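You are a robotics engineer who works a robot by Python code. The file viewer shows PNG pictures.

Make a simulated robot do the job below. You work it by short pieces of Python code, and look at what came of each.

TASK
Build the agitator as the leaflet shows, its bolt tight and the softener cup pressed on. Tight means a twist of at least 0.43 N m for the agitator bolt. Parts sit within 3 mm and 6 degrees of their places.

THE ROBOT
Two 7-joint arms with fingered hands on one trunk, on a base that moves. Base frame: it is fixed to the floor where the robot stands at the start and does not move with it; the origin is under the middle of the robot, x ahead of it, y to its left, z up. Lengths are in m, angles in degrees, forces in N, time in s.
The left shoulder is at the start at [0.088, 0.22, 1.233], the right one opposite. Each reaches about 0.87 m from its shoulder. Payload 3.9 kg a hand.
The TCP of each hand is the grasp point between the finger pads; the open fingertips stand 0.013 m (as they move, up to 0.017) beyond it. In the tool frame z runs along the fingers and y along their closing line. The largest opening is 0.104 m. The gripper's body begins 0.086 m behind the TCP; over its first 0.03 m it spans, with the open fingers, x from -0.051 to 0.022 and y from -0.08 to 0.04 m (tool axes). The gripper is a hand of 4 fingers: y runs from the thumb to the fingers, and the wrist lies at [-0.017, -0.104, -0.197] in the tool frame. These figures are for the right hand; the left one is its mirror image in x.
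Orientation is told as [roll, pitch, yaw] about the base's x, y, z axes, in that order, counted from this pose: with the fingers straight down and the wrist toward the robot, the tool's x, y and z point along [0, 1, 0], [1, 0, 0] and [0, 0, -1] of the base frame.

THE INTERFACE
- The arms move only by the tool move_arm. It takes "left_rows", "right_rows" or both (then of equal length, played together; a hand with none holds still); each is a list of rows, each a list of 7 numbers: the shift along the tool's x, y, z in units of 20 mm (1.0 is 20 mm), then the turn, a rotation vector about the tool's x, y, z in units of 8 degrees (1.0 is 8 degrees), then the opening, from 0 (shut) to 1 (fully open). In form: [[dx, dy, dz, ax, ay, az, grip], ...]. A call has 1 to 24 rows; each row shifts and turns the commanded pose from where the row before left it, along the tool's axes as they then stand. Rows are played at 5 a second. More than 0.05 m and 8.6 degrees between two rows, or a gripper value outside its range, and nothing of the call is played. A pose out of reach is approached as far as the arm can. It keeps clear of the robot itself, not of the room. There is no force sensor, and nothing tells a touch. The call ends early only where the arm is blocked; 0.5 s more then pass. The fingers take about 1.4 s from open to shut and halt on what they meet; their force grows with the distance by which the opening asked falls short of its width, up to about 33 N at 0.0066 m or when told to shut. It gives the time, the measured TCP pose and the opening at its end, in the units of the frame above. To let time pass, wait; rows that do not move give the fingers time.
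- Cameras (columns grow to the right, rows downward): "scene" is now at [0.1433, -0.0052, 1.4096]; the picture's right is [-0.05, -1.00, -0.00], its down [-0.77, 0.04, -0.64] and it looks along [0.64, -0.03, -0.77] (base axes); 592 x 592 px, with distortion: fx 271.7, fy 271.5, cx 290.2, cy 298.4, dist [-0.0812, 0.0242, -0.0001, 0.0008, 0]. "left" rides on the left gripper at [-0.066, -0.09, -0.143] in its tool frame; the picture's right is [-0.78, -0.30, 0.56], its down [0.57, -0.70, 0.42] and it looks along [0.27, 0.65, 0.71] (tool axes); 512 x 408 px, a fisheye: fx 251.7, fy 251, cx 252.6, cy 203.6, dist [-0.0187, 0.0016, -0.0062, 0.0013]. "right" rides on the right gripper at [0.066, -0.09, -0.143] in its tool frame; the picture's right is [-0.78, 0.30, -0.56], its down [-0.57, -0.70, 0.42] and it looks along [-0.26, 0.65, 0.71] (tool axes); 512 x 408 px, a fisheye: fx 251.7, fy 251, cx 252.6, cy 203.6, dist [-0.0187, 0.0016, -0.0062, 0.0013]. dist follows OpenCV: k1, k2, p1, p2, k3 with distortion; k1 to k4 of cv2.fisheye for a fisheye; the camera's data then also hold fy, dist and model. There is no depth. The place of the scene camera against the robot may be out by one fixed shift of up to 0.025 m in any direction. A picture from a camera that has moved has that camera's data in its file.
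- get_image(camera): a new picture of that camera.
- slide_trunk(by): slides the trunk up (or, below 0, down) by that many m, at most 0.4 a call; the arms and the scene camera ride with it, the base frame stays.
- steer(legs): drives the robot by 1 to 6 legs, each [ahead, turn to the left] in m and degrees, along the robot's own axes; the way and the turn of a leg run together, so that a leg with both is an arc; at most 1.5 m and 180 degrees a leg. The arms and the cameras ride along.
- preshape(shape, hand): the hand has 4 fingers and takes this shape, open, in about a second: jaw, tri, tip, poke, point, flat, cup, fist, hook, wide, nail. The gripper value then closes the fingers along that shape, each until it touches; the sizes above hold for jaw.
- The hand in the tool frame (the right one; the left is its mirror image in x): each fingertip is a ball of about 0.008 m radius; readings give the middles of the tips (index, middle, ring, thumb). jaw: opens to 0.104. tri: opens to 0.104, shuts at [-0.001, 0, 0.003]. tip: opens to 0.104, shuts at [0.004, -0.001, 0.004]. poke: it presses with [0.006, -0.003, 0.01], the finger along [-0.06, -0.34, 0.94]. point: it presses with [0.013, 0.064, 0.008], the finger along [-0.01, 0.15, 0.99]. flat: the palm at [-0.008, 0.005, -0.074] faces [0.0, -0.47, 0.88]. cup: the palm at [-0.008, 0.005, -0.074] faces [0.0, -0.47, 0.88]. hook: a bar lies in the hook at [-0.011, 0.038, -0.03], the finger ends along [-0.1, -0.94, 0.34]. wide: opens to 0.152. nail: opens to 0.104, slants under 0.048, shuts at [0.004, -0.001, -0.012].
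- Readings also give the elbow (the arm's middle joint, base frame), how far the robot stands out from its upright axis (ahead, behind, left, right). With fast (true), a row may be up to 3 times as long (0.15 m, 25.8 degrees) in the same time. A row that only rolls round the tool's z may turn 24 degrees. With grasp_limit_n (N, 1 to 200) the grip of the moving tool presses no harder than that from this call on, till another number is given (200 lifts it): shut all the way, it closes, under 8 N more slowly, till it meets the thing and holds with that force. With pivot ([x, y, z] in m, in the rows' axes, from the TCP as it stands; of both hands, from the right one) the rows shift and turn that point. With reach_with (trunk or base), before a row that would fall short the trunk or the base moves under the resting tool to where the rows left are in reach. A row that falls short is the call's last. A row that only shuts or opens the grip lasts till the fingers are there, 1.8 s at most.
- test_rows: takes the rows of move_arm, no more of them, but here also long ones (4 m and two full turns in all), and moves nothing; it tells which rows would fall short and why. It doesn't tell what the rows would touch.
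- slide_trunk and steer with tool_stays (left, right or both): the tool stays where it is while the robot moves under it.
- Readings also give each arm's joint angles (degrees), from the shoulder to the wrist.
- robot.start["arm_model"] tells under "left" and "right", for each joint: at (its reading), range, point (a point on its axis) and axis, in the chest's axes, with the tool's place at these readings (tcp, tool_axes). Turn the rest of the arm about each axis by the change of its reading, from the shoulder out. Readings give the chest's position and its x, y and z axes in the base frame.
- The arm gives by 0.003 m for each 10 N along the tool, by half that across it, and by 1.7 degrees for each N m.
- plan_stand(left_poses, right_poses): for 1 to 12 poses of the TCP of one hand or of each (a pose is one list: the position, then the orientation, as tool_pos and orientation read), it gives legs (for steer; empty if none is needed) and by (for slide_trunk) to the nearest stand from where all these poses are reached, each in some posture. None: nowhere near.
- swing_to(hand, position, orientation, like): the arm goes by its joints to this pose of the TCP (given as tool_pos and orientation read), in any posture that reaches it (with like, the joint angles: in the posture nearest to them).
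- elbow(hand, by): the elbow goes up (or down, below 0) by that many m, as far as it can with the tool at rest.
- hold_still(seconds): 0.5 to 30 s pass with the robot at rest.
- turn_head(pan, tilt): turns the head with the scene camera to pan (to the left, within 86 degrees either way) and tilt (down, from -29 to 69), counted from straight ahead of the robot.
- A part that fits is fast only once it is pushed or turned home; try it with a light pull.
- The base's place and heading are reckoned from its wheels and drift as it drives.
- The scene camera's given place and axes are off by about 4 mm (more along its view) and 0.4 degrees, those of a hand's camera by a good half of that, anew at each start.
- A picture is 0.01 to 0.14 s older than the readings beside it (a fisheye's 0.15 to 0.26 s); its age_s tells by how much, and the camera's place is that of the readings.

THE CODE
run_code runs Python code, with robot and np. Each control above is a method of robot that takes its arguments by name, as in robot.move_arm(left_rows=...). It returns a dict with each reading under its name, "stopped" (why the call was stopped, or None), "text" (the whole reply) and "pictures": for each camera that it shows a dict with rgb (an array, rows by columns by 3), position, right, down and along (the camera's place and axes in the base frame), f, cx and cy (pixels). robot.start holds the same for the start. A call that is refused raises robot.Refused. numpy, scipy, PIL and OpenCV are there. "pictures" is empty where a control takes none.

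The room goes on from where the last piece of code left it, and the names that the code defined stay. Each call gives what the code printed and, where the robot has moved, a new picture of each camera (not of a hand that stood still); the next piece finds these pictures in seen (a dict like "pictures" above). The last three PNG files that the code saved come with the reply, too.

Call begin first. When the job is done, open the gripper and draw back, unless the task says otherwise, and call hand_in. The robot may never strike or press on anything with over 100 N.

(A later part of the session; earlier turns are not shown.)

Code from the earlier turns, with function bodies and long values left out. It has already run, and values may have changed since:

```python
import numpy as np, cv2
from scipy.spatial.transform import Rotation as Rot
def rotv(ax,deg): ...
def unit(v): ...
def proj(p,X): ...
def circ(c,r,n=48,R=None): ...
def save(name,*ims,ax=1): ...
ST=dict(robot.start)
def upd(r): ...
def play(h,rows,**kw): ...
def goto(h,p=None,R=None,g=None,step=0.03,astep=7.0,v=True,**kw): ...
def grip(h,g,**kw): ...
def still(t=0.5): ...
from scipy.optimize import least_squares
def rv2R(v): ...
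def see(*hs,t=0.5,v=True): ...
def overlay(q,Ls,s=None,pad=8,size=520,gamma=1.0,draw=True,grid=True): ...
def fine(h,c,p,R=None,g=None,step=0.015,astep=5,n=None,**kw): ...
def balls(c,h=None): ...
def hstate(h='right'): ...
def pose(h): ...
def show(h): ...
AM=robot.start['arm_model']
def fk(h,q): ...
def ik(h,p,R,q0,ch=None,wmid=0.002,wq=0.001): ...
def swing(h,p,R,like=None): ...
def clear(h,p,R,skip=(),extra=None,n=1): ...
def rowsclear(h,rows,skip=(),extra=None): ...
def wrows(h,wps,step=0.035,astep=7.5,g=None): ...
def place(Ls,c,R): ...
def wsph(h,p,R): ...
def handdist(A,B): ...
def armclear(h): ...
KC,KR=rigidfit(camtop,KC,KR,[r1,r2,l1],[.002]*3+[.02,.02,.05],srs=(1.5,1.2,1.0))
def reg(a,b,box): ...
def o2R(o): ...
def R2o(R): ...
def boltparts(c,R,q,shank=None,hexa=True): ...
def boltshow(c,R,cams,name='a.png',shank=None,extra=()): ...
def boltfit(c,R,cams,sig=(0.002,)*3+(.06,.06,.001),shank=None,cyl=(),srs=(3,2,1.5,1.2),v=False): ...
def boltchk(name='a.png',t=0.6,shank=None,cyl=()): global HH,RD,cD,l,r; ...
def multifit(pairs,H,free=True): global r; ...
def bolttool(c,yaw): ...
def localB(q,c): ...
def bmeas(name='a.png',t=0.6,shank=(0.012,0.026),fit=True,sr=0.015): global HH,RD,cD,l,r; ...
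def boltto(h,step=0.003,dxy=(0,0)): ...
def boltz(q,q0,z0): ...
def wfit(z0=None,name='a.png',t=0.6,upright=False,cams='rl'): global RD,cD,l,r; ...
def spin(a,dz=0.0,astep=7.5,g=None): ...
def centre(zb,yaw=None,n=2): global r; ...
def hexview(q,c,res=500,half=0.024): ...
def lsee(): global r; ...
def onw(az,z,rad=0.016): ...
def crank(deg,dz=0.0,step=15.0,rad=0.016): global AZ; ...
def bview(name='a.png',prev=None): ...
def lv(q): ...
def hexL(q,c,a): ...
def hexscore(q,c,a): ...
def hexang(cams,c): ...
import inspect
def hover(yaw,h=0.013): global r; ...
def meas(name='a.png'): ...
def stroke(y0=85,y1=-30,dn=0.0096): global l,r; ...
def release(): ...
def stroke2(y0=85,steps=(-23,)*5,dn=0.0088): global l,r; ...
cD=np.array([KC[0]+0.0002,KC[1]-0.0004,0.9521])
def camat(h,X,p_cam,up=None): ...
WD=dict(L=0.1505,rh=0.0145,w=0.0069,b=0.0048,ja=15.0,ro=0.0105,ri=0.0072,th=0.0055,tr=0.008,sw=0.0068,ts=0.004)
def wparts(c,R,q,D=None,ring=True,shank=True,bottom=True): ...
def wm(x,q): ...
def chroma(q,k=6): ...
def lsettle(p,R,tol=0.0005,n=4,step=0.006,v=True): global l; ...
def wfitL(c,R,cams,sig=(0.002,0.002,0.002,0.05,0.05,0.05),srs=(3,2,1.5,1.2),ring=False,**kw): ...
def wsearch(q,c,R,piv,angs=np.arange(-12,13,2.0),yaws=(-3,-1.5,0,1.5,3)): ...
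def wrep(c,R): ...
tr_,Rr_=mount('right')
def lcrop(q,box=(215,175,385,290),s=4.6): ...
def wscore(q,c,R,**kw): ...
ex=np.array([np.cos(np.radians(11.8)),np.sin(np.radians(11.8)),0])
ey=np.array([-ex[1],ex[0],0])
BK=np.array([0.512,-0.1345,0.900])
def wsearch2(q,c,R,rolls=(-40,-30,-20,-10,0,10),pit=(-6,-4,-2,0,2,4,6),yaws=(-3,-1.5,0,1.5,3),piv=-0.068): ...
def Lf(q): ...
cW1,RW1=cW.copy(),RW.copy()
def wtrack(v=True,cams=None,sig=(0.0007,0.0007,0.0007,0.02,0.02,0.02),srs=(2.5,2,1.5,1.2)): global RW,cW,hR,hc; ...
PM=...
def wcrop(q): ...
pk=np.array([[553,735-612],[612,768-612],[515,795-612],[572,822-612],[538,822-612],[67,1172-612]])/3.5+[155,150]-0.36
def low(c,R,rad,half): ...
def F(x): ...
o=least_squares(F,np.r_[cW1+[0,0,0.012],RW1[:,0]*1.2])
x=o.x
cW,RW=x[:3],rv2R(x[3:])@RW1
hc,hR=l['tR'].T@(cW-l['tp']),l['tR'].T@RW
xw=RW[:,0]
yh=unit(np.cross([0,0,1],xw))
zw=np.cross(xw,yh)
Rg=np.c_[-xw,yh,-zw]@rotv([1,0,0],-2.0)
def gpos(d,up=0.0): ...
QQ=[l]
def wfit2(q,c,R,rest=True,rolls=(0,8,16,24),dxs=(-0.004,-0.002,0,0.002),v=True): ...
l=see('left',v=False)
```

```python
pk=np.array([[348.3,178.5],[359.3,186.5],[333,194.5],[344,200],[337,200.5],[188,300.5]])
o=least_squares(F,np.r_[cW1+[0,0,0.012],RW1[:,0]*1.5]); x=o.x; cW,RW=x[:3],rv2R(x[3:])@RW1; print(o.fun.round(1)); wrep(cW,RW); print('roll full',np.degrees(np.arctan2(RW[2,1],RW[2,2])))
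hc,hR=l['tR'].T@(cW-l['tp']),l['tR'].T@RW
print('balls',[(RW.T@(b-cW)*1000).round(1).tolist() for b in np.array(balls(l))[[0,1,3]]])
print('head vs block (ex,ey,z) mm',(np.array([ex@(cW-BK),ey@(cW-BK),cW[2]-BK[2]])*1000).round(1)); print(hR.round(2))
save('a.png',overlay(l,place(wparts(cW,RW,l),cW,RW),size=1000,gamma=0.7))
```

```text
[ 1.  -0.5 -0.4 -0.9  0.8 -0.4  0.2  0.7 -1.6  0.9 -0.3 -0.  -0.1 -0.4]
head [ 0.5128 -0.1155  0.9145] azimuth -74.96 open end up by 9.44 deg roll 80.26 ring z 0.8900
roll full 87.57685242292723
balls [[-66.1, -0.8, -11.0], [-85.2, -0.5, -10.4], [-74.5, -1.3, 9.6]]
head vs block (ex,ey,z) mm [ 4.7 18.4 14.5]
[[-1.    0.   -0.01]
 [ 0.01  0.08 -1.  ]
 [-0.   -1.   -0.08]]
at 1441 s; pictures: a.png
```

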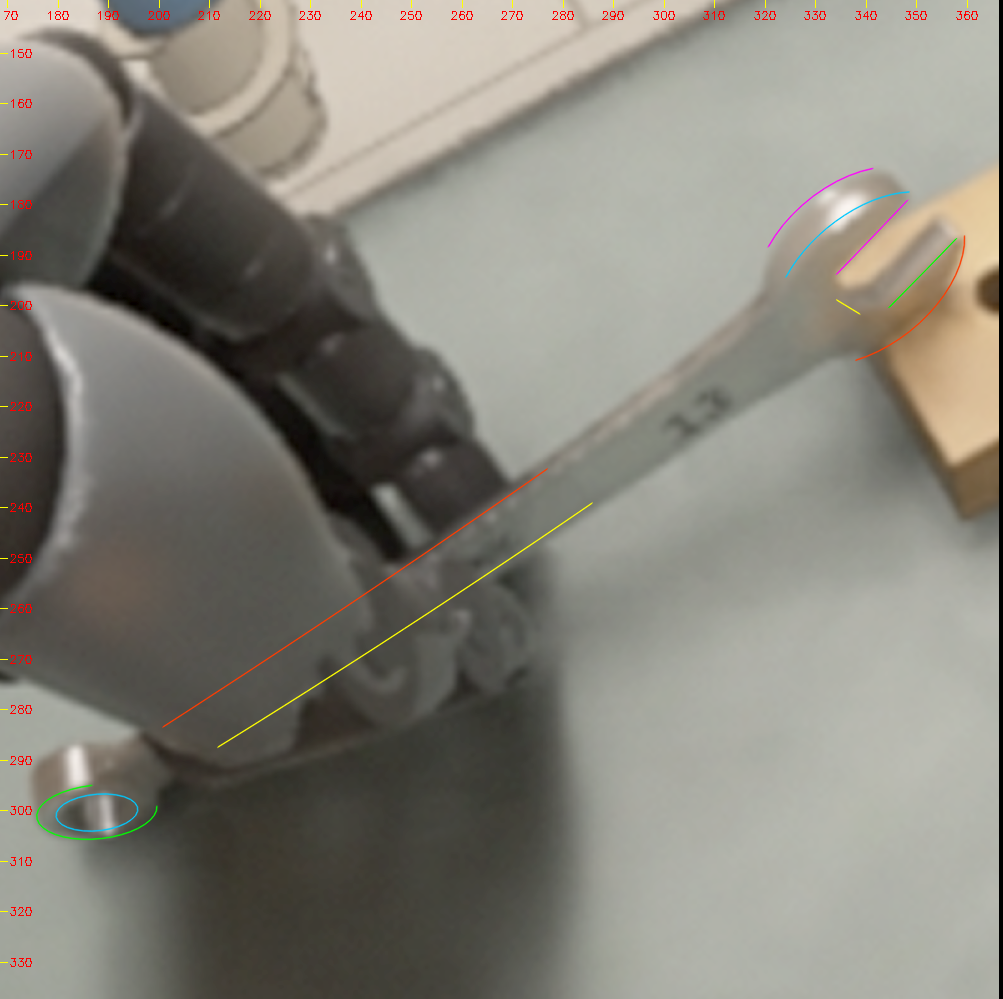

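```python
QQ=[l]
grip('left',0.0,grasp_limit_n=10); still(1.0); l=see('left',v=False); hstate('left'); QQ.append(l)
grip('left',0.0,grasp_limit_n=25); still(1.0); l=see('left',v=False); hstate('left'); QQ.append(l)
play('left',[[0,0,-0.2,0,0,0,0]]*2); l=see('left',t=2.0,v=False); hstate('left'); QQ.append(l)
def wcrop(q): return lcrop(q,(165,160,385,320),3.5)
save('a.png',np.vstack([np.hstack([wcrop(q) for q in pr]) for pr in (QQ[:2],QQ[2:])]))
```

```text
left gap 0.0001 tips [[-0.0067, 0.0083, 0.0033], [0.0103, 0.0084, 0.0042], [0.0301, -0.0063, -0.0562], [-0.0002, -0.0074, 0.0029]]
t 1443.2 gap 0.0 tips mm [[-6.7, 8.3, 3.3], [10.3, 8.4, 4.2], [29.4, -4.7, -64.1], [-0.2, -7.4, 2.9]]
left gap 0.0 tips [[-0.0067, 0.0083, 0.0033], [0.0111, 0.0073, 0.0025], [0.03, -0.0035, -0.0631], [0.0, -0.0068, 0.002]]
t 1445.4 gap 0.0 tips mm [[-6.7, 8.3, 3.3], [11.1, 7.3, 2.5], [30.5, -4.1, -65.6], [0.0, -6.8, 2.0]]
t 1448.2 gap 0.0 tips mm [[-6.7, 8.3, 3.3], [11.1, 7.3, 2.5], [30.5, -4.1, -65.6], [0.0, -6.8, 2.0]]
at 1448 s; pictures: scene, left, a.png
```

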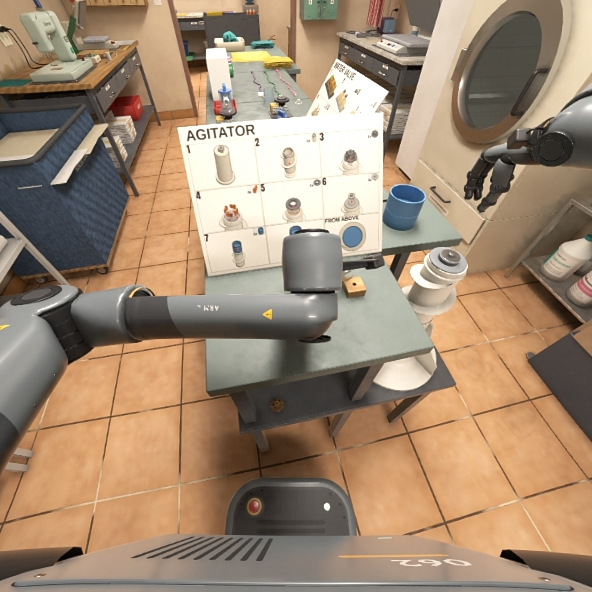

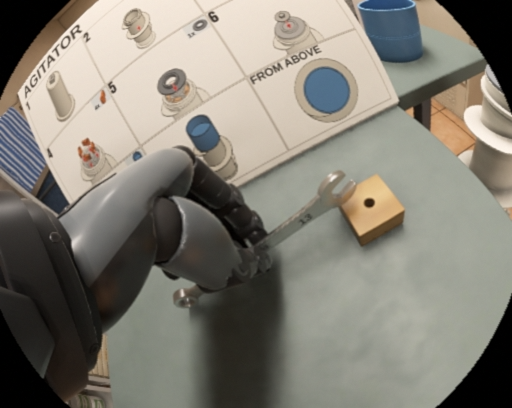

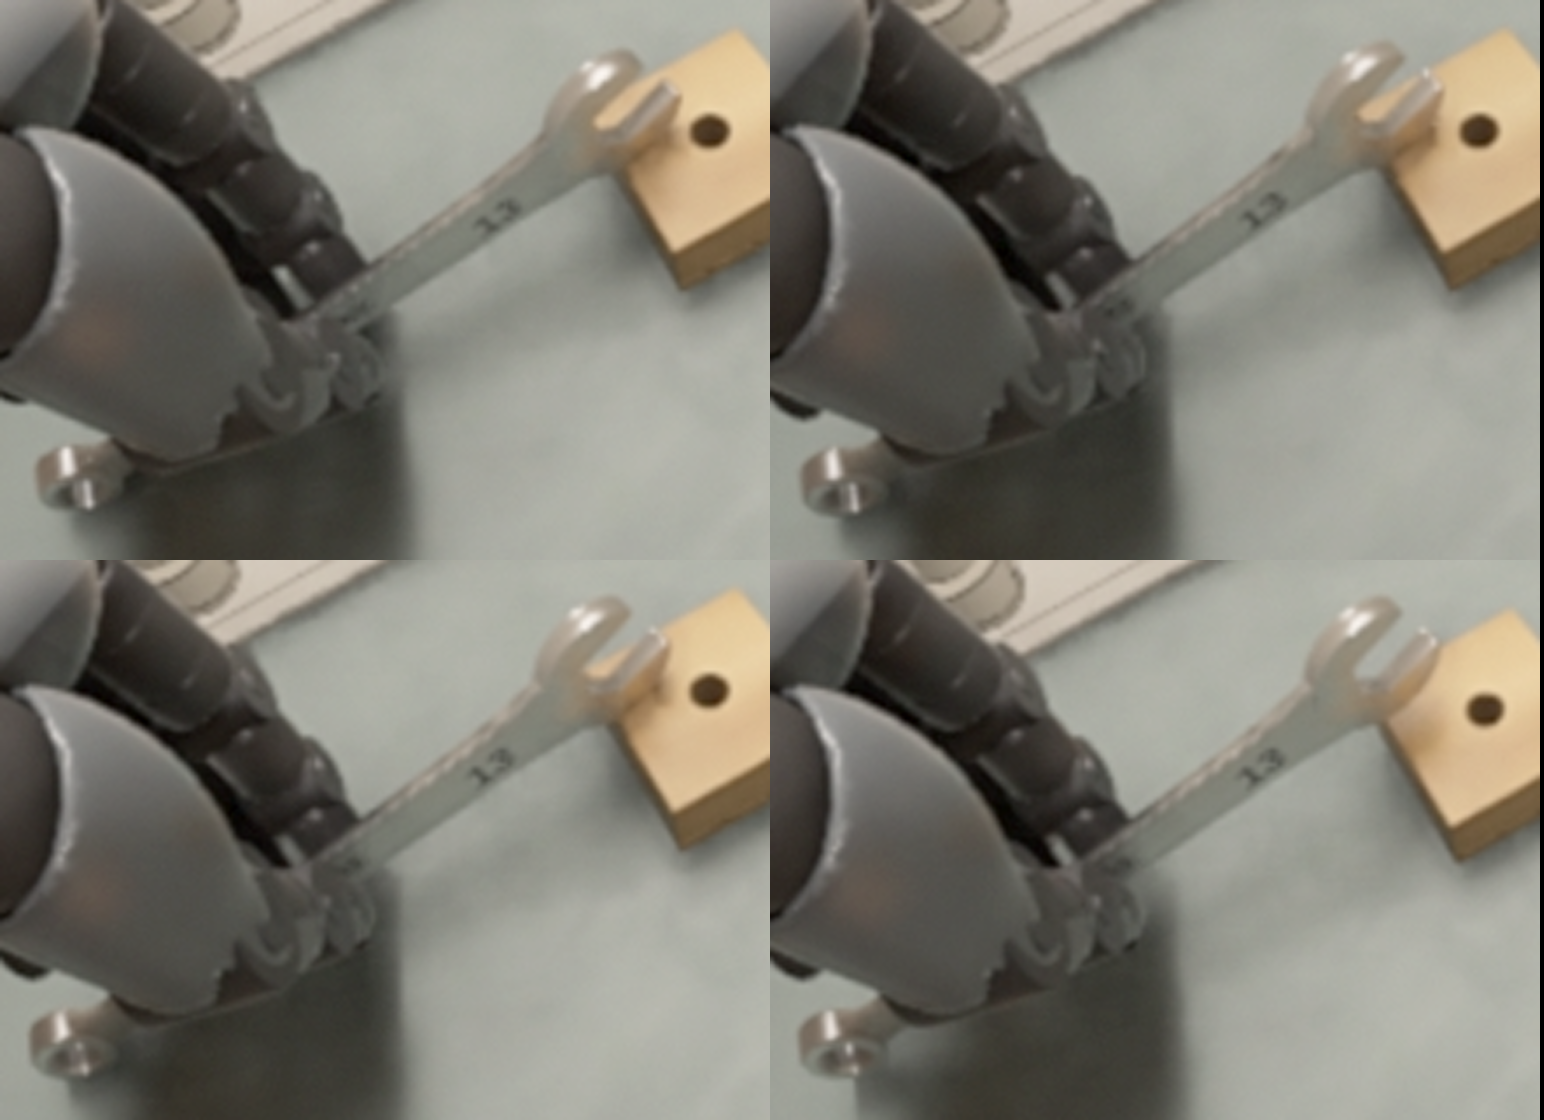

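```python
def Rside(psi):
    c_,s_=np.cos(np.radians(psi)),np.sin(np.radians(psi)); return np.c_[[s_,-c_,0],[0,0,-1],[c_,s_,0]]
def pside(psi,z=0.955,d=0.078): return np.array([KC[0],KC[1],z])+d*Rside(psi)[:,0]
rng=np.random.default_rng(0); rg=np.array(AM['left']['range'])
for psi in (-0.5,-60.5,-90,-120.5):
    sols=[]
    for k in range(25):
        q0=rng.uniform(rg[:,0],rg[:,1]); s_=ik('left',pside(psi),Rside(psi),q0,wq=0.0)
        if s_[1]<1.5 and not any(np.abs(s_[0]-t[0]).max()<25 for t in sols): sols.append(s_)
    print(psi,pside(psi).round(3),clear('left',pside(psi),Rside(psi),n=4))
    for t in sols: print('   ',t)
show('left'); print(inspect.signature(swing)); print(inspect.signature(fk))
```

```text
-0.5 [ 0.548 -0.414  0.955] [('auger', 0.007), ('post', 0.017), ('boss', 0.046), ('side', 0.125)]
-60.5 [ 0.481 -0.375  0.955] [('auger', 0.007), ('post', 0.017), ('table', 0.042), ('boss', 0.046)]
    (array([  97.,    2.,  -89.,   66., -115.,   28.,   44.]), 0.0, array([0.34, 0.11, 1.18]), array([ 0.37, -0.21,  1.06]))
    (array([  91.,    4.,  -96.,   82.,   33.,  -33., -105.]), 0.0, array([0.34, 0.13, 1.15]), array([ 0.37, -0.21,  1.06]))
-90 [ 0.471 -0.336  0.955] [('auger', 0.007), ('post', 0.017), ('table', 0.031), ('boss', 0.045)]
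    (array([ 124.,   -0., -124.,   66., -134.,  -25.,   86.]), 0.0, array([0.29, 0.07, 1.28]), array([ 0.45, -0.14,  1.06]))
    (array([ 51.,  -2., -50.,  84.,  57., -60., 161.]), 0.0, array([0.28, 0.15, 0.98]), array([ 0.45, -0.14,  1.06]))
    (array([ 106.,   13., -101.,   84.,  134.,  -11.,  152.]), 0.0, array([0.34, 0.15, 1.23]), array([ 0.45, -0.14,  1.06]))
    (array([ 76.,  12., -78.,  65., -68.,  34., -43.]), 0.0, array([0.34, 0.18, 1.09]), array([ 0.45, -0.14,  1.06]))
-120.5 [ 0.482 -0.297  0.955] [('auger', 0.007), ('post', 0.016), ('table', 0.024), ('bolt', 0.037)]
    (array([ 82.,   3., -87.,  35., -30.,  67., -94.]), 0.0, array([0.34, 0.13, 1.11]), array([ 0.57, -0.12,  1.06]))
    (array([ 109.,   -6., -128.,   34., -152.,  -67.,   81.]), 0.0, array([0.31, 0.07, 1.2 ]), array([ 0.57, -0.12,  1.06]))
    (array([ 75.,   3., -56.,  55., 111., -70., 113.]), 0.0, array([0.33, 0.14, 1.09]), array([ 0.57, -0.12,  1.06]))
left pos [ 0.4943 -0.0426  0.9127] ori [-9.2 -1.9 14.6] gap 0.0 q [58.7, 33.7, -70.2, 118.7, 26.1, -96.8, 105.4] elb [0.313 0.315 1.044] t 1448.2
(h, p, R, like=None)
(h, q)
at 1448 s; pictures: none, as the robot has not moved
```

```python
hc,hR=l['tR'].T@(cW+[0,0,0.008]-l['tp']),l['tR'].T@RW
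WS=np.array([[*(hc+hR@[-u,0,0]),0.016 if u<0.01 else 0.011] for u in np.linspace(0,0.15,11)])
from scipy.spatial.transform import Slerp
def track(wps,q0,n=8,v=True):
    q=np.array(q0,float); out=[]
    for (pa,Ra),(pb,Rb) in zip(wps[:-1],wps[1:]):
        S_=Slerp([0,1],Rot.from_matrix([Ra,Rb]))
        for u in np.linspace(0,1,n+1)[1:]:
            p=np.array(pa)*(1-u)+np.array(pb)*u; R=S_(u).as_matrix(); s_=ik('left',p,R,q,wq=0.004); q=s_[0]
            if v: print(p.round(3),q,s_[1],'elb',s_[2],'wr',s_[3],clear('left',p,R,extra=WS))
    return q
p0,Ra=pose('left'); pU=np.array([0.48,-0.06,1.0]); pT=np.array([0.46,-0.17,1.01])
print('direct'); track([(p0,Ra),(pU,o2R([0,0,10])),(pT,Rside(-60.5))],ST['left_joint angles'],n=8)
print('by pitch and roll')
Rm1=o2R([0,-40,-40]); 
def rollw(R,a): ax=unit(np.array([-0.017,0.104,0.197])); return R@rotv(ax,a)
for a in (-150,-170,-190,170,190): print(a,np.degrees(np.linalg.norm(Rot.from_matrix(rollw(Rm1,a).T@Rside(-60.5)).as_rotvec())))
```

```text
direct
[ 0.493 -0.045  0.924] [ 62.  35. -71. 119.  30. -97. 106.] 0.0 elb [0.32 0.31 1.06] wr [ 0.38 -0.03  1.11] ('bolt', 0.015)
[ 0.491 -0.047  0.935] [ 67.  35. -72. 120.  34. -97. 107.] 0.0 elb [0.33 0.31 1.08] wr [ 0.38 -0.03  1.12] ('bolt', 0.024)
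[ 0.489 -0.049  0.945] [ 71.  36. -74. 120.  39. -97. 108.] 0.0 elb [0.33 0.31 1.11] wr [ 0.37 -0.04  1.14] ('bolt', 0.033)
[ 0.487 -0.051  0.956] [ 76.  37. -76. 120.  44. -96. 110.] 0.0 elb [0.34 0.31 1.13] wr [ 0.37 -0.04  1.15] ('bolt', 0.043)
[ 0.485 -0.053  0.967] [ 81.  38. -78. 120.  48. -95. 111.] 0.0 elb [0.34 0.3  1.16] wr [ 0.37 -0.05  1.16] ('bolt', 0.052)
[ 0.484 -0.056  0.978] [ 86.  39. -80. 120.  53. -94. 111.] 0.0 elb [0.34 0.3  1.18] wr [ 0.37 -0.05  1.17] ('bolt', 0.062)
[ 0.482 -0.058  0.989] [ 91.  39. -82. 120.  57. -92. 112.] 0.0 elb [0.34 0.29 1.21] wr [ 0.37 -0.06  1.18] ('bolt', 0.071)
[ 0.48 -0.06  1.  ] [ 96.  40. -83. 120.  62. -91. 111.] 0.0 elb [0.34 0.29 1.23] wr [ 0.37 -0.06  1.2 ] ('bolt', 0.08)
[ 0.478 -0.074  1.001] [ 95.  41. -81. 119.  68. -87. 123.] 0.0 elb [0.34 0.3  1.23] wr [ 0.39 -0.05  1.21] ('table', 0.092)
[ 0.475 -0.088  1.002] [ 92.  43. -78. 119.  72. -82. 134.] 0.0 elb [0.34 0.31 1.22] wr [ 0.4  -0.04  1.21] ('table', 0.084)
[ 0.473 -0.101  1.004] [ 88.  44. -75. 120.  73. -78. 146.] 0.0 elb [0.34 0.32 1.2 ] wr [ 0.41 -0.03  1.2 ] ('table', 0.079)
[ 0.47  -0.115  1.005] [ 81.  45. -70. 122.  71. -74. 158.] 0.0 elb [0.33 0.33 1.17] wr [ 0.41 -0.01  1.19] ('table', 0.079)
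[ 0.468 -0.129  1.006] [ 70.  42. -64. 124.  64. -72. 171.] 0.0 elb [0.33 0.34 1.12] wr [ 0.4  -0.    1.18] ('table', 0.083)
[ 0.465 -0.143  1.008] [ 45.  23. -47. 123.  45. -86. 172.] 0.0 elb [0.28 0.29 0.98] wr [0.39 0.   1.16] ('bolt', 0.081)
[ 0.462 -0.156  1.009] [ 29.   5. -41. 123.  28. -90. 172.] 0.0 elb [0.21 0.22 0.91] wr [0.37 0.   1.14] ('bolt', 0.076)
[ 0.46 -0.17  1.01] [ 14. -11. -42. 121.  12. -86. 172.] 0.0 elb [0.13 0.14 0.89] wr [ 0.35 -0.01  1.11] ('bolt', 0.071)
by pitch and roll
-150 24.127596258595172
-170 11.41715578498637
-190 21.816131280893117
170 21.816131280893085
190 11.41715578498638
at 1448 s; pictures: none, as the robot has not moved
```

```python
pM=np.array([0.48,-0.13,1.02])
for sgn in (-170,190):
    print(sgn); wps=[(p0,Ra),(p0+[0,0,0.04],Ra),(np.array([0.48,-0.07,1.0]),o2R([0,-15,-5])),(pM,Rm1)]+[(pM,rollw(Rm1,sgn*u)) for u in (0.25,0.5,0.75,1)]+[(pT,Rside(-60.5)),(pside(-60.5,1.0,0.1),Rside(-60.5))]
    track(wps,ST['left_joint angles'],n=2)
```

```text
-170
[ 0.494 -0.043  0.933] [ 62.  35. -70. 120.  30. -97. 107.] 0.0 elb [0.32 0.32 1.07] wr [ 0.38 -0.02  1.12] ('table', 0.024)
[ 0.494 -0.043  0.953] [ 67.  37. -70. 121.  35. -97. 108.] 0.0 elb [0.33 0.32 1.09] wr [ 0.38 -0.02  1.14] ('table', 0.044)
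[ 0.487 -0.056  0.976] [ 73.  38. -75. 124.  33. -95. 104.] 0.0 elb [0.34 0.31 1.12] wr [ 0.35 -0.03  1.15] ('bolt', 0.064)
[ 0.48 -0.07  1.  ] [ 79.  39. -79. 126.  31. -93.  99.] 0.0 elb [0.34 0.31 1.15] wr [ 0.33 -0.04  1.16] ('bolt', 0.081)
[ 0.48 -0.1   1.01] [ 75.  44. -82. 129.  11. -75.  94.] 0.0 elb [0.33 0.34 1.13] wr [ 0.32 -0.01  1.14] ('bolt', 0.097)
[ 0.48 -0.13  1.02] [ 68.  47. -82. 125.  -9. -52.  92.] 0.0 elb [0.31 0.36 1.11] wr [0.33 0.02 1.1 ] ('bolt', 0.104)
[ 0.48 -0.13  1.02] [ 59.  44. -75. 126.  -6. -56. 102.] 0.0 elb [0.3  0.36 1.07] wr [0.33 0.02 1.1 ] ('bolt', 0.086)
[ 0.48 -0.13  1.02] [ 50.  39. -68. 126.  -3. -60. 111.] 0.0 elb [0.28 0.35 1.02] wr [0.33 0.02 1.1 ] ('bolt', 0.066)
[ 0.48 -0.13  1.02] [ 41.  32. -61. 126.  -1. -65. 119.] 0.0 elb [0.26 0.33 0.98] wr [0.33 0.02 1.1 ] ('bolt', 0.052)
[ 0.48 -0.13  1.02] [ 32.  23. -54. 126.  -0. -69. 127.] 0.0 elb [0.22 0.3  0.93] wr [0.33 0.01 1.1 ] ('bolt', 0.049)
[ 0.48 -0.13  1.02] [ 24.  13. -49. 125.  -0. -73. 135.] 0.0 elb [0.19 0.26 0.9 ] wr [0.33 0.02 1.1 ] ('bolt', 0.058)
[ 0.48 -0.13  1.02] [ 17.   3. -46. 125.  -0. -76. 144.] 0.0 elb [0.15 0.21 0.88] wr [0.33 0.02 1.1 ] ('table', 0.075)
[ 0.48 -0.13  1.02] [ 12.  -5. -43. 124.  -0. -78. 155.] 0.0 elb [0.12 0.17 0.88] wr [0.33 0.02 1.1 ] ('bolt', 0.076)
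[ 0.48 -0.13  1.02] [  7. -12. -42. 124.   0. -79. 168.] 0.0 elb [0.1  0.14 0.88] wr [0.33 0.02 1.1 ] ('bolt', 0.075)
[ 0.47  -0.15   1.015] [ 10. -12. -42. 123.   5. -83. 169.] 0.0 elb [0.11 0.14 0.88] wr [0.34 0.   1.11] ('bolt', 0.073)
[ 0.46 -0.17  1.01] [ 14. -12. -42. 121.  11. -86. 171.] 0.0 elb [0.13 0.14 0.89] wr [ 0.35 -0.01  1.11] ('bolt', 0.071)
[ 0.461 -0.278  1.005] [ 18. -23. -46. 103.   4. -77. 172.] 4.2 elb [0.14 0.09 0.91] wr [ 0.35 -0.11  1.1 ] ('post', 0.068)
[ 0.462 -0.385  1.   ] [ 35. -23. -45.  83.  17. -62. 172.] 19.7 elb [0.19 0.08 0.95] wr [ 0.39 -0.18  1.08] ('boss', 0.035)
190
[ 0.494 -0.043  0.933] [ 62.  35. -70. 120.  30. -97. 107.] 0.0 elb [0.32 0.32 1.07] wr [ 0.38 -0.02  1.12] ('table', 0.024)
[ 0.494 -0.043  0.953] [ 67.  37. -70. 121.  35. -97. 108.] 0.0 elb [0.33 0.32 1.09] wr [ 0.38 -0.02  1.14] ('table', 0.044)
[ 0.487 -0.056  0.976] [ 73.  38. -75. 124.  33. -95. 104.] 0.0 elb [0.34 0.31 1.12] wr [ 0.35 -0.03  1.15] ('bolt', 0.064)
[ 0.48 -0.07  1.  ] [ 79.  39. -79. 126.  31. -93.  99.] 0.0 elb [0.34 0.31 1.15] wr [ 0.33 -0.04  1.16] ('bolt', 0.081)
[ 0.48 -0.1   1.01] [ 75.  44. -82. 129.  11. -75.  94.] 0.0 elb [0.33 0.34 1.13] wr [ 0.32 -0.01  1.14] ('bolt', 0.097)
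[ 0.48 -0.13  1.02] [ 68.  47. -82. 125.  -9. -52.  92.] 0.0 elb [0.31 0.36 1.11] wr [0.33 0.02 1.1 ] ('bolt', 0.104)
[ 0.48 -0.13  1.02] [ 74.  49. -88. 125. -13. -47.  77.] 0.0 elb [0.32 0.36 1.14] wr [0.33 0.02 1.1 ] ('table', 0.091)
[ 0.48 -0.13  1.02] [ 81.  50. -94. 124. -15. -43.  61.] 0.0 elb [0.32 0.36 1.17] wr [0.33 0.02 1.1 ] ('table', 0.068)
[ 0.48 -0.13  1.02] [  89.   50. -100.  124.  -17.  -39.   45.] 0.0 elb [0.32 0.35 1.2 ] wr [0.33 0.02 1.1 ] ('bolt', 0.045)
[ 0.48 -0.13  1.02] [  96.   50. -107.  124.  -17.  -35.   29.] 0.0 elb [0.32 0.34 1.23] wr [0.33 0.02 1.1 ] ('bolt', 0.034)
[ 0.48 -0.13  1.02] [ 104.   48. -114.  124.  -17.  -33.   12.] 0.0 elb [0.32 0.32 1.26] wr [0.33 0.02 1.1 ] ('bolt', 0.04)
[ 0.48 -0.13  1.02] [ 112.   46. -121.  124.  -16.  -32.   -5.] 0.0 elb [0.32 0.3  1.3 ] wr [0.33 0.02 1.1 ] ('bolt', 0.06)
[ 0.48 -0.13  1.02] [ 119.   43. -127.  124.  -14.  -32.  -23.] 0.0 elb [0.31 0.28 1.32] wr [0.33 0.02 1.1 ] ('bolt', 0.077)
[ 0.48 -0.13  1.02] [ 125.   40. -132.  124.  -12.  -33.  -42.] 0.0 elb [0.3  0.26 1.35] wr [0.33 0.02 1.1 ] ('bolt', 0.075)
[ 0.47  -0.15   1.015] [ 121.   41. -127.  122.  -10.  -26.  -47.] 0.0 elb [0.31 0.27 1.33] wr [0.34 0.   1.11] ('bolt', 0.073)
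[ 0.46 -0.17  1.01] [ 119.   41. -124.  120.   -7.  -20.  -50.] 0.0 elb [0.31 0.27 1.32] wr [ 0.35 -0.01  1.11] ('bolt', 0.071)
[ 0.461 -0.278  1.005] [ 121.   21. -119.  105.    7.  -20.  -52.] 0.0 elb [0.32 0.17 1.31] wr [ 0.35 -0.11  1.11] ('post', 0.068)
[ 0.462 -0.385  1.   ] [ 124.    1. -117.   84.   24.  -16.  -57.] 0.0 elb [0.29 0.07 1.29] wr [ 0.35 -0.22  1.1 ] ('boss', 0.035)
at 1448 s; pictures: none, as the robot has not moved
```

```python
pM=np.array([0.48,-0.13,1.04]); lref=l; QQ=[l]
def lgo(p,R,step=0.015,astep=6):
    global l
    o=play('left',wrows('left',[(p,R)],step=step,astep=astep)); l=see('left',v=False); e=np.linalg.norm(pose('left')[0]-p)
    print(pose('left')[0].round(3),'err %.1f'%(e*1000),'q',ST['left_joint angles'],'elb',ST['left_elbow'],armclear('left'),'shift',np.round(reg(lref['rgb'],l['rgb'],(285,205,315,230)),2) if False else '',(np.array(ST['left_fingertips'])[[0,1,3]]*1000).round(1).tolist())
    if e>0.008: raise RuntimeError('short')
for p,R in [(p0+[0,0,0.04],Ra),(np.array([0.48,-0.07,1.0]),o2R([0,-15,-5])),(pM,Rm1)]: lgo(p,R)
QQ.append(l)
for u in (0.25,0.5,0.75,1): 
    lgo(pM,rollw(Rm1,190*u))
    if u==0.5: QQ.append(l)
lgo(pT,Rside(-60.5)); QQ.append(l)
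save('a.png',np.vstack([np.hstack([wcrop(q) for q in pr]) for pr in (QQ[:2],QQ[2:])]))
```

```text
[ 0.494 -0.044  0.952] err 1.1 q [61.0, 33.5, -65.6, 120.6, 30.1, -101.1, 103.6] elb [0.3174, 0.3073, 1.0575] ('table', 0.16) shift  [[-6.7, 8.3, 3.3], [11.0, 6.8, 4.3], [0.0, -6.8, 2.0]]
[ 0.48  -0.07   0.998] err 1.5 q [69.6, 34.8, -71.5, 125.5, 24.2, -97.7, 91.1] elb [0.3323, 0.3052, 1.0965] ('table', 0.19) shift  [[-6.7, 8.3, 3.3], [11.0, 6.8, 4.3], [0.0, -6.8, 2.0]]
[ 0.479 -0.13   1.04 ] err 0.8 q [64.8, 45.8, -76.4, 127.2, -4.6, -53.9, 84.3] elb [0.3089, 0.3617, 1.0962] ('table', 0.18) shift  [[-6.7, 8.3, 3.3], [11.0, 6.8, 4.3], [0.3, -6.9, 3.7]]
[ 0.482 -0.131  1.041] err 2.1 q [79.9, 50.6, -89.5, 126.3, -9.4, -43.1, 55.5] elb [0.3182, 0.3633, 1.1663] ('table', 0.191) shift  [[-6.7, 8.3, 3.3], [11.0, 6.8, 4.3], [-0.6, -6.8, 3.5]]
[ 0.479 -0.13   1.04 ] err 1.3 q [97.4, 51.4, -105.5, 125.7, -13.7, -34.8, 26.7] elb [0.32, 0.3387, 1.2422] ('table', 0.19) shift  [[-6.7, 8.3, 3.3], [11.0, 6.8, 4.3], [0.3, -6.8, 2.8]]
[ 0.48  -0.129  1.04 ] err 0.7 q [118.5, 47.2, -123.3, 124.8, -16.6, -29.4, 0.7] elb [0.3006, 0.2977, 1.3228] ('table', 0.19) shift  [[-6.7, 8.3, 3.3], [11.0, 6.8, 4.3], [0.3, -6.8, 2.8]]
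[ 0.481 -0.13   1.039] err 1.4 q [138.6, 34.2, -139.6, 123.2, -20.6, -29.5, -21.2] elb [0.2607, 0.2174, 1.3948] ('table', 0.191) shift  [[-6.7, 8.3, 3.3], [11.0, 6.8, 4.3], [0.3, -6.8, 2.8]]
[ 0.458 -0.169  1.012] err 2.5 q [128.8, 35.5, -131.1, 116.6, -28.1, -17.3, -20.6] elb [0.2947, 0.2349, 1.3615] ('table', 0.183) shift  [[-6.7, 8.3, 3.3], [11.0, 6.8, 4.3], [0.3, -6.8, 2.8]]
at 1466 s; pictures: scene, left, a.png
```

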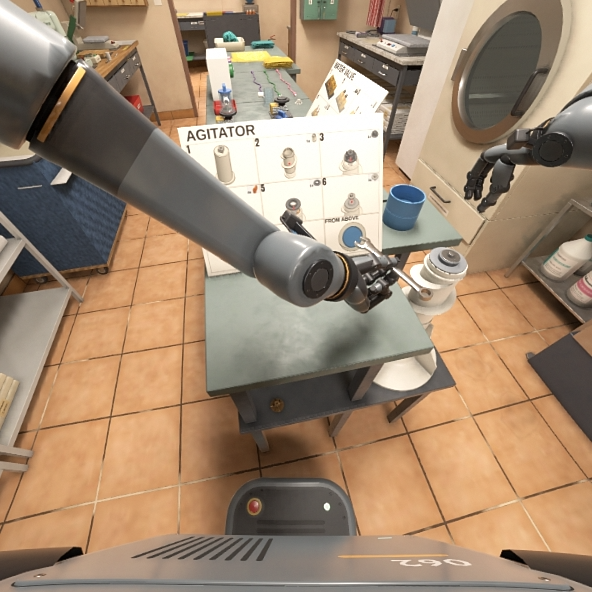

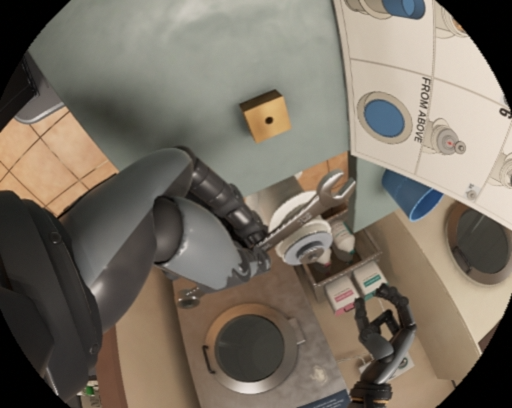

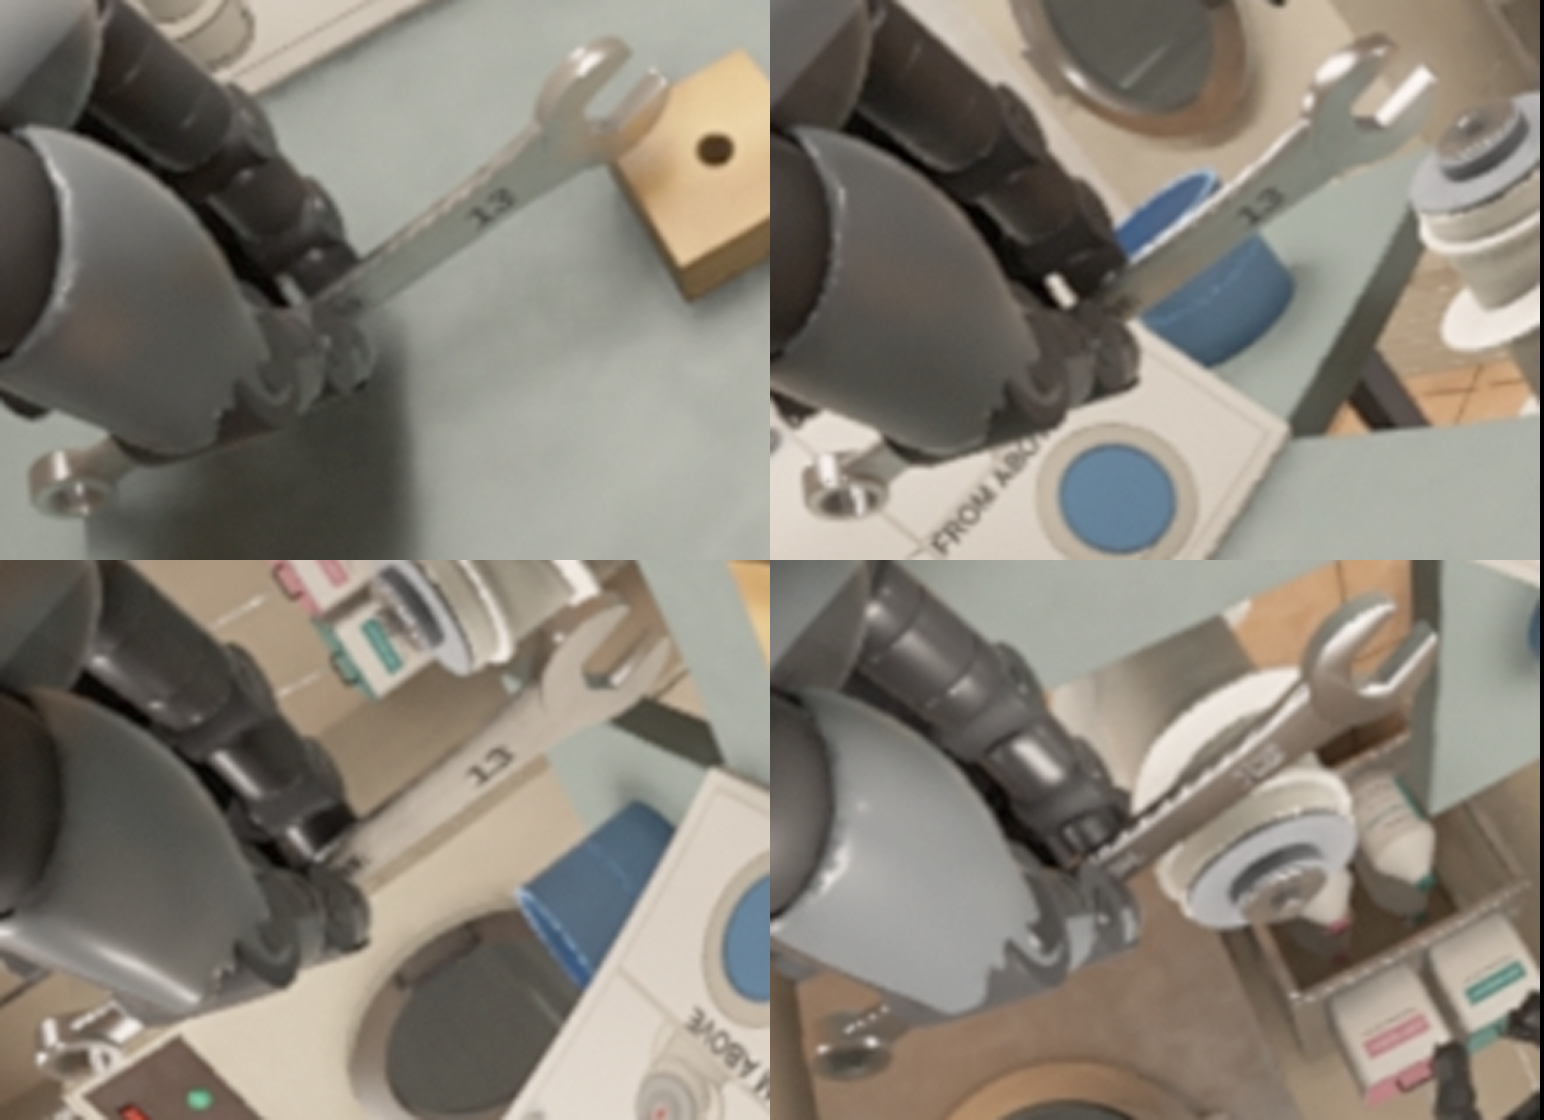

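```python
pv=np.array([0.63,-0.405,1.0]); Rv=o2R([0,0,0])
pL=pside(-60.5,0.985,0.105); print('hand distance',handdist(wsph('left',pside(-60.5),Rside(-60.5)),wsph('right',pv,Rv)),handdist(wsph('left',pL,Rside(-60.5)),wsph('right',pv,Rv)),clear('right',pv,Rv,n=3))
goto('right',pv,Rv,step=0.02)
upd(robot.elbow(hand='left',by=-0.12)); show('left')
rows=wrows('left',[(pside(-60.5,1.01,0.105)*[1,1,1],Rside(-60.5))]); print(rowsclear('left',rows))
lgo(pside(-60.5,1.01,0.105),Rside(-60.5),step=0.02); lgo(pL,Rside(-60.5))
r,l,s=see('right','left','scene')
cW,RW=l['tp']+l['tR']@hc,l['tR']@hR; wrep(cW,RW)
save('a.png',*[overlay(q,place(wparts(cW,RW,q),cW,RW)+[circ(cD,0.02,30)],size=780,gamma=0.7) for q in (r,l)])
```

```text
hand distance 0.11389887394826013 0.10404791794609378 [('post', 0.066), ('auger', 0.077), ('boss', 0.079)]
right pos [ 0.6296 -0.4033  0.9997] ori [-0.2  0.  -0. ] gap 0.0276 q [105.5, 89.0, -115.6, 99.1, 88.1, -38.7, 34.6] elb [ 0.182 -0.464  1.276] t 1467.2
   err mm [-0.4  1.7 -0.3] deg 0.2
left pos [ 0.4596 -0.1707  1.0114] ori [-160.5   89.9  -40.9] gap 0.0 q [99.8, 46.6, -106.3, 126.1, 19.2, -29.8, -90.4] elb [0.328 0.317 1.242] t 1468.9
{'bolt': 0.073, 'table': 0.079, 'post': 0.059}
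[ 0.458 -0.387  1.009] err 1.5 q [108.2, 5.2, -100.8, 87.6, 39.3, -30.4, -92.0] elb [0.3292, 0.1058, 1.2296] ('table', 0.181) shift  [[-6.7, 8.3, 3.3], [10.5, 6.6, 3.3], [-0.3, -6.9, 1.5]]
[ 0.458 -0.387  0.985] err 1.4 q [104.9, 3.6, -101.8, 85.8, 35.4, -30.4, -90.7] elb [0.3317, 0.1041, 1.2109] ('table', 0.158) shift  [[-6.7, 8.3, 3.3], [10.5, 6.6, 3.3], [-0.3, -6.9, 1.5]]
[right #695] n=19 res=0.05 corr mm [-0.7  0.2 -0.1] yaw -0.01 sd [0.2  0.15 0.15] tool [ 0.628  -0.4037  1.0015] [-0.24 -0.05 -0.07]
[left #696] n=3 res=0.09 corr mm [-0.1 -0.3  0.3] yaw -0.0 sd [0.52 0.53 0.57] tool [ 0.457  -0.3878  0.9863] [153.83  89.9  -86.6 ]
[scene #697] n=82 res=0.11 corr mm [-0.8  0.6  0.5] yaw -0.05 sd [0.28 0.17 0.13] tool [ 0.1306 -0.0008  1.3329] 
head [ 0.524  -0.3528  0.9852] azimuth 29.78 open end up by -0.79 deg roll -4.43 ring z 0.9873
at 1474 s; pictures: scene, right, left, a.png
```

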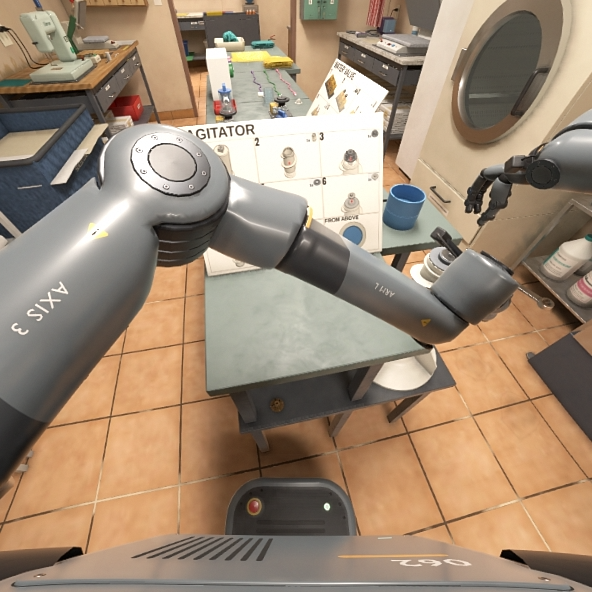

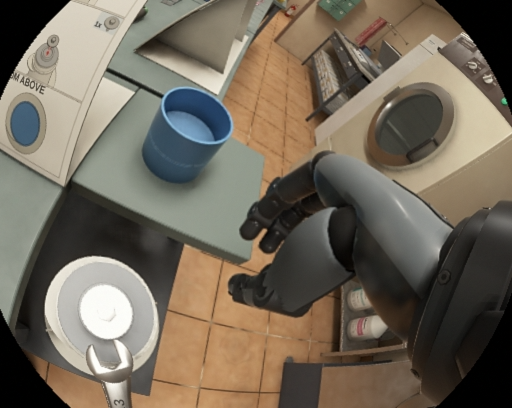

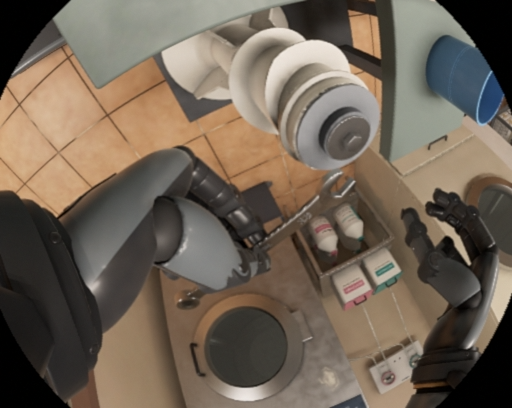

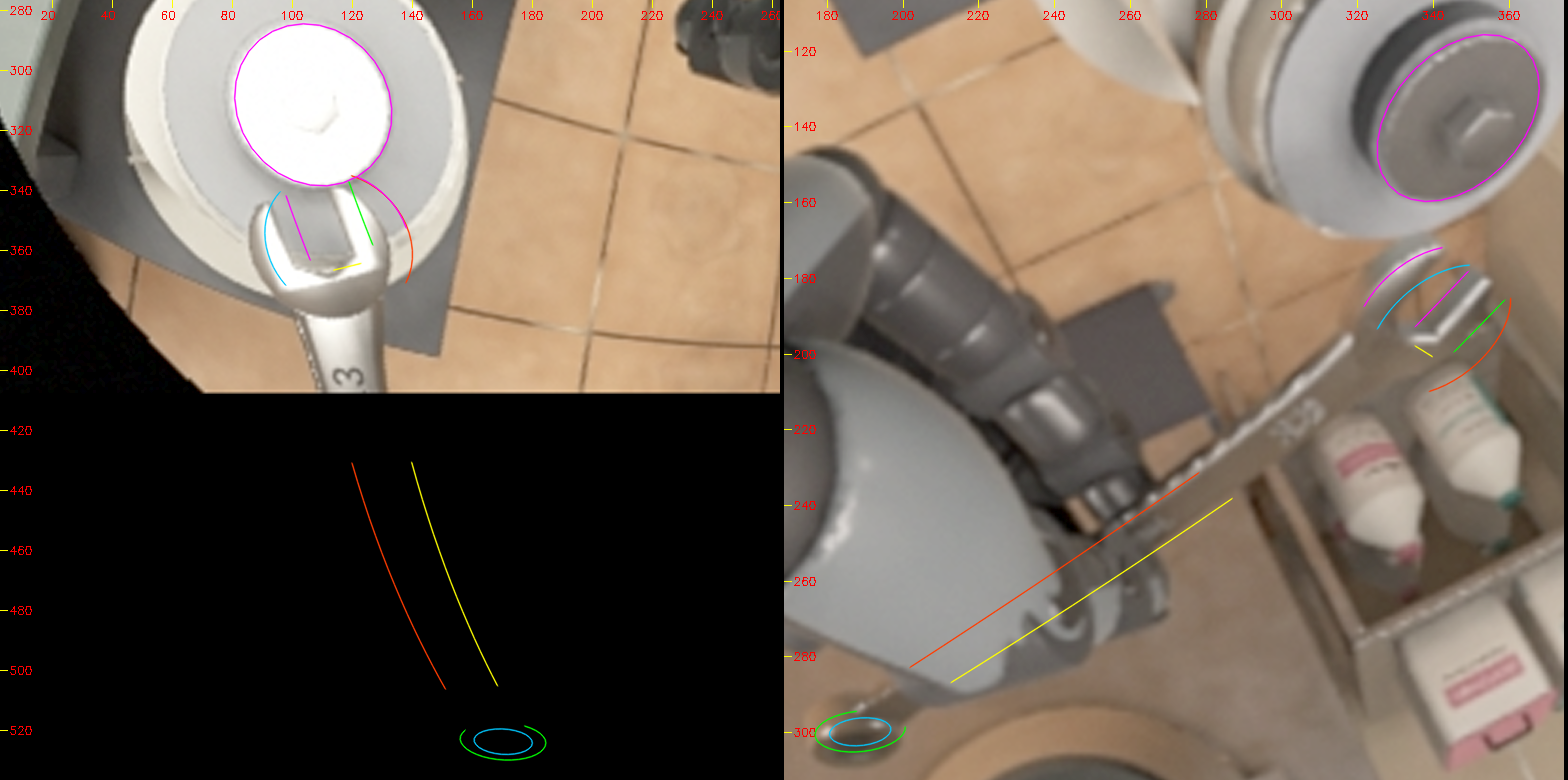

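```python
pv=np.array([0.595,-0.335,1.005]); Rv=o2R([0,0,62])
print('cam',(pv+Rv@tr_).round(3),'hand distance',handdist(wsph('left',*pose('left')),wsph('right',pv,Rv)),[round(handdist(wsph('left',pside(a),Rside(a)),wsph('right',pv,Rv)),3) for a in (-60,-80,-100)],clear('right',pv,Rv,n=3),ik('right',pv,Rv,ST['right_joint angles']))
r0_=r
play('right',wrows('right',[([0.615,-0.37,1.015],o2R([0,0,30]))],step=0.02)); r1_=see('right')
play('right',wrows('right',[(pv,Rv)],step=0.02)); show('right'); print(armclear('right'))
r,l=see('right','left')
save('a.png',*[overlay(q,place(wparts(cW,RW,q,ring=False,shank=False),cW,RW)+[circ(cD,0.02,30)],size=780,gamma=1.0,draw=False) for q in (r1_,r)])
```

```text
cam [ 0.493 -0.382  1.148] hand distance 0.1008907585299493 [np.float64(0.093), np.float64(0.099), np.float64(0.075)] [('boss', 0.049), ('post', 0.056), ('auger', 0.077)] (array([ 67.,  81., -58.,  85., 121., -68., -46.]), 0.0, array([ 0.21, -0.47,  1.2 ]), array([ 0.56, -0.44,  1.2 ]))
[right #698] n=70 res=0.08 corr mm [-2.   0.2 -0.1] yaw -0.01 sd [0.16 0.1  0.13] tool [ 0.6147 -0.3696  1.0158] [-0.13 -0.17 29.99]
right pos [ 0.5934 -0.3347  1.0039] ori [ 0.1 -0.1 61.8] gap 0.0276 q [94.9, 83.1, -95.5, 83.6, 138.2, -59.8, -54.7] elb [ 0.214 -0.454  1.256] t 1477.2
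('boss', 0.216)
[right #699] n=106 res=0.07 corr mm [-1.3  0.5 -0.6] yaw -0.01 sd [0.14 0.1  0.14] tool [ 0.5928 -0.3339  1.0037] [ 0.17 -0.04 61.71]
[left #700] n=3 res=0.18 corr mm [-0.3 -0.3  0.3] yaw -0.02 sd [0.53 0.54 0.57] tool [ 0.4568 -0.3878  0.9862] [142.18  89.9  -98.21]
at 1478 s; pictures: scene, right, left, a.png
```

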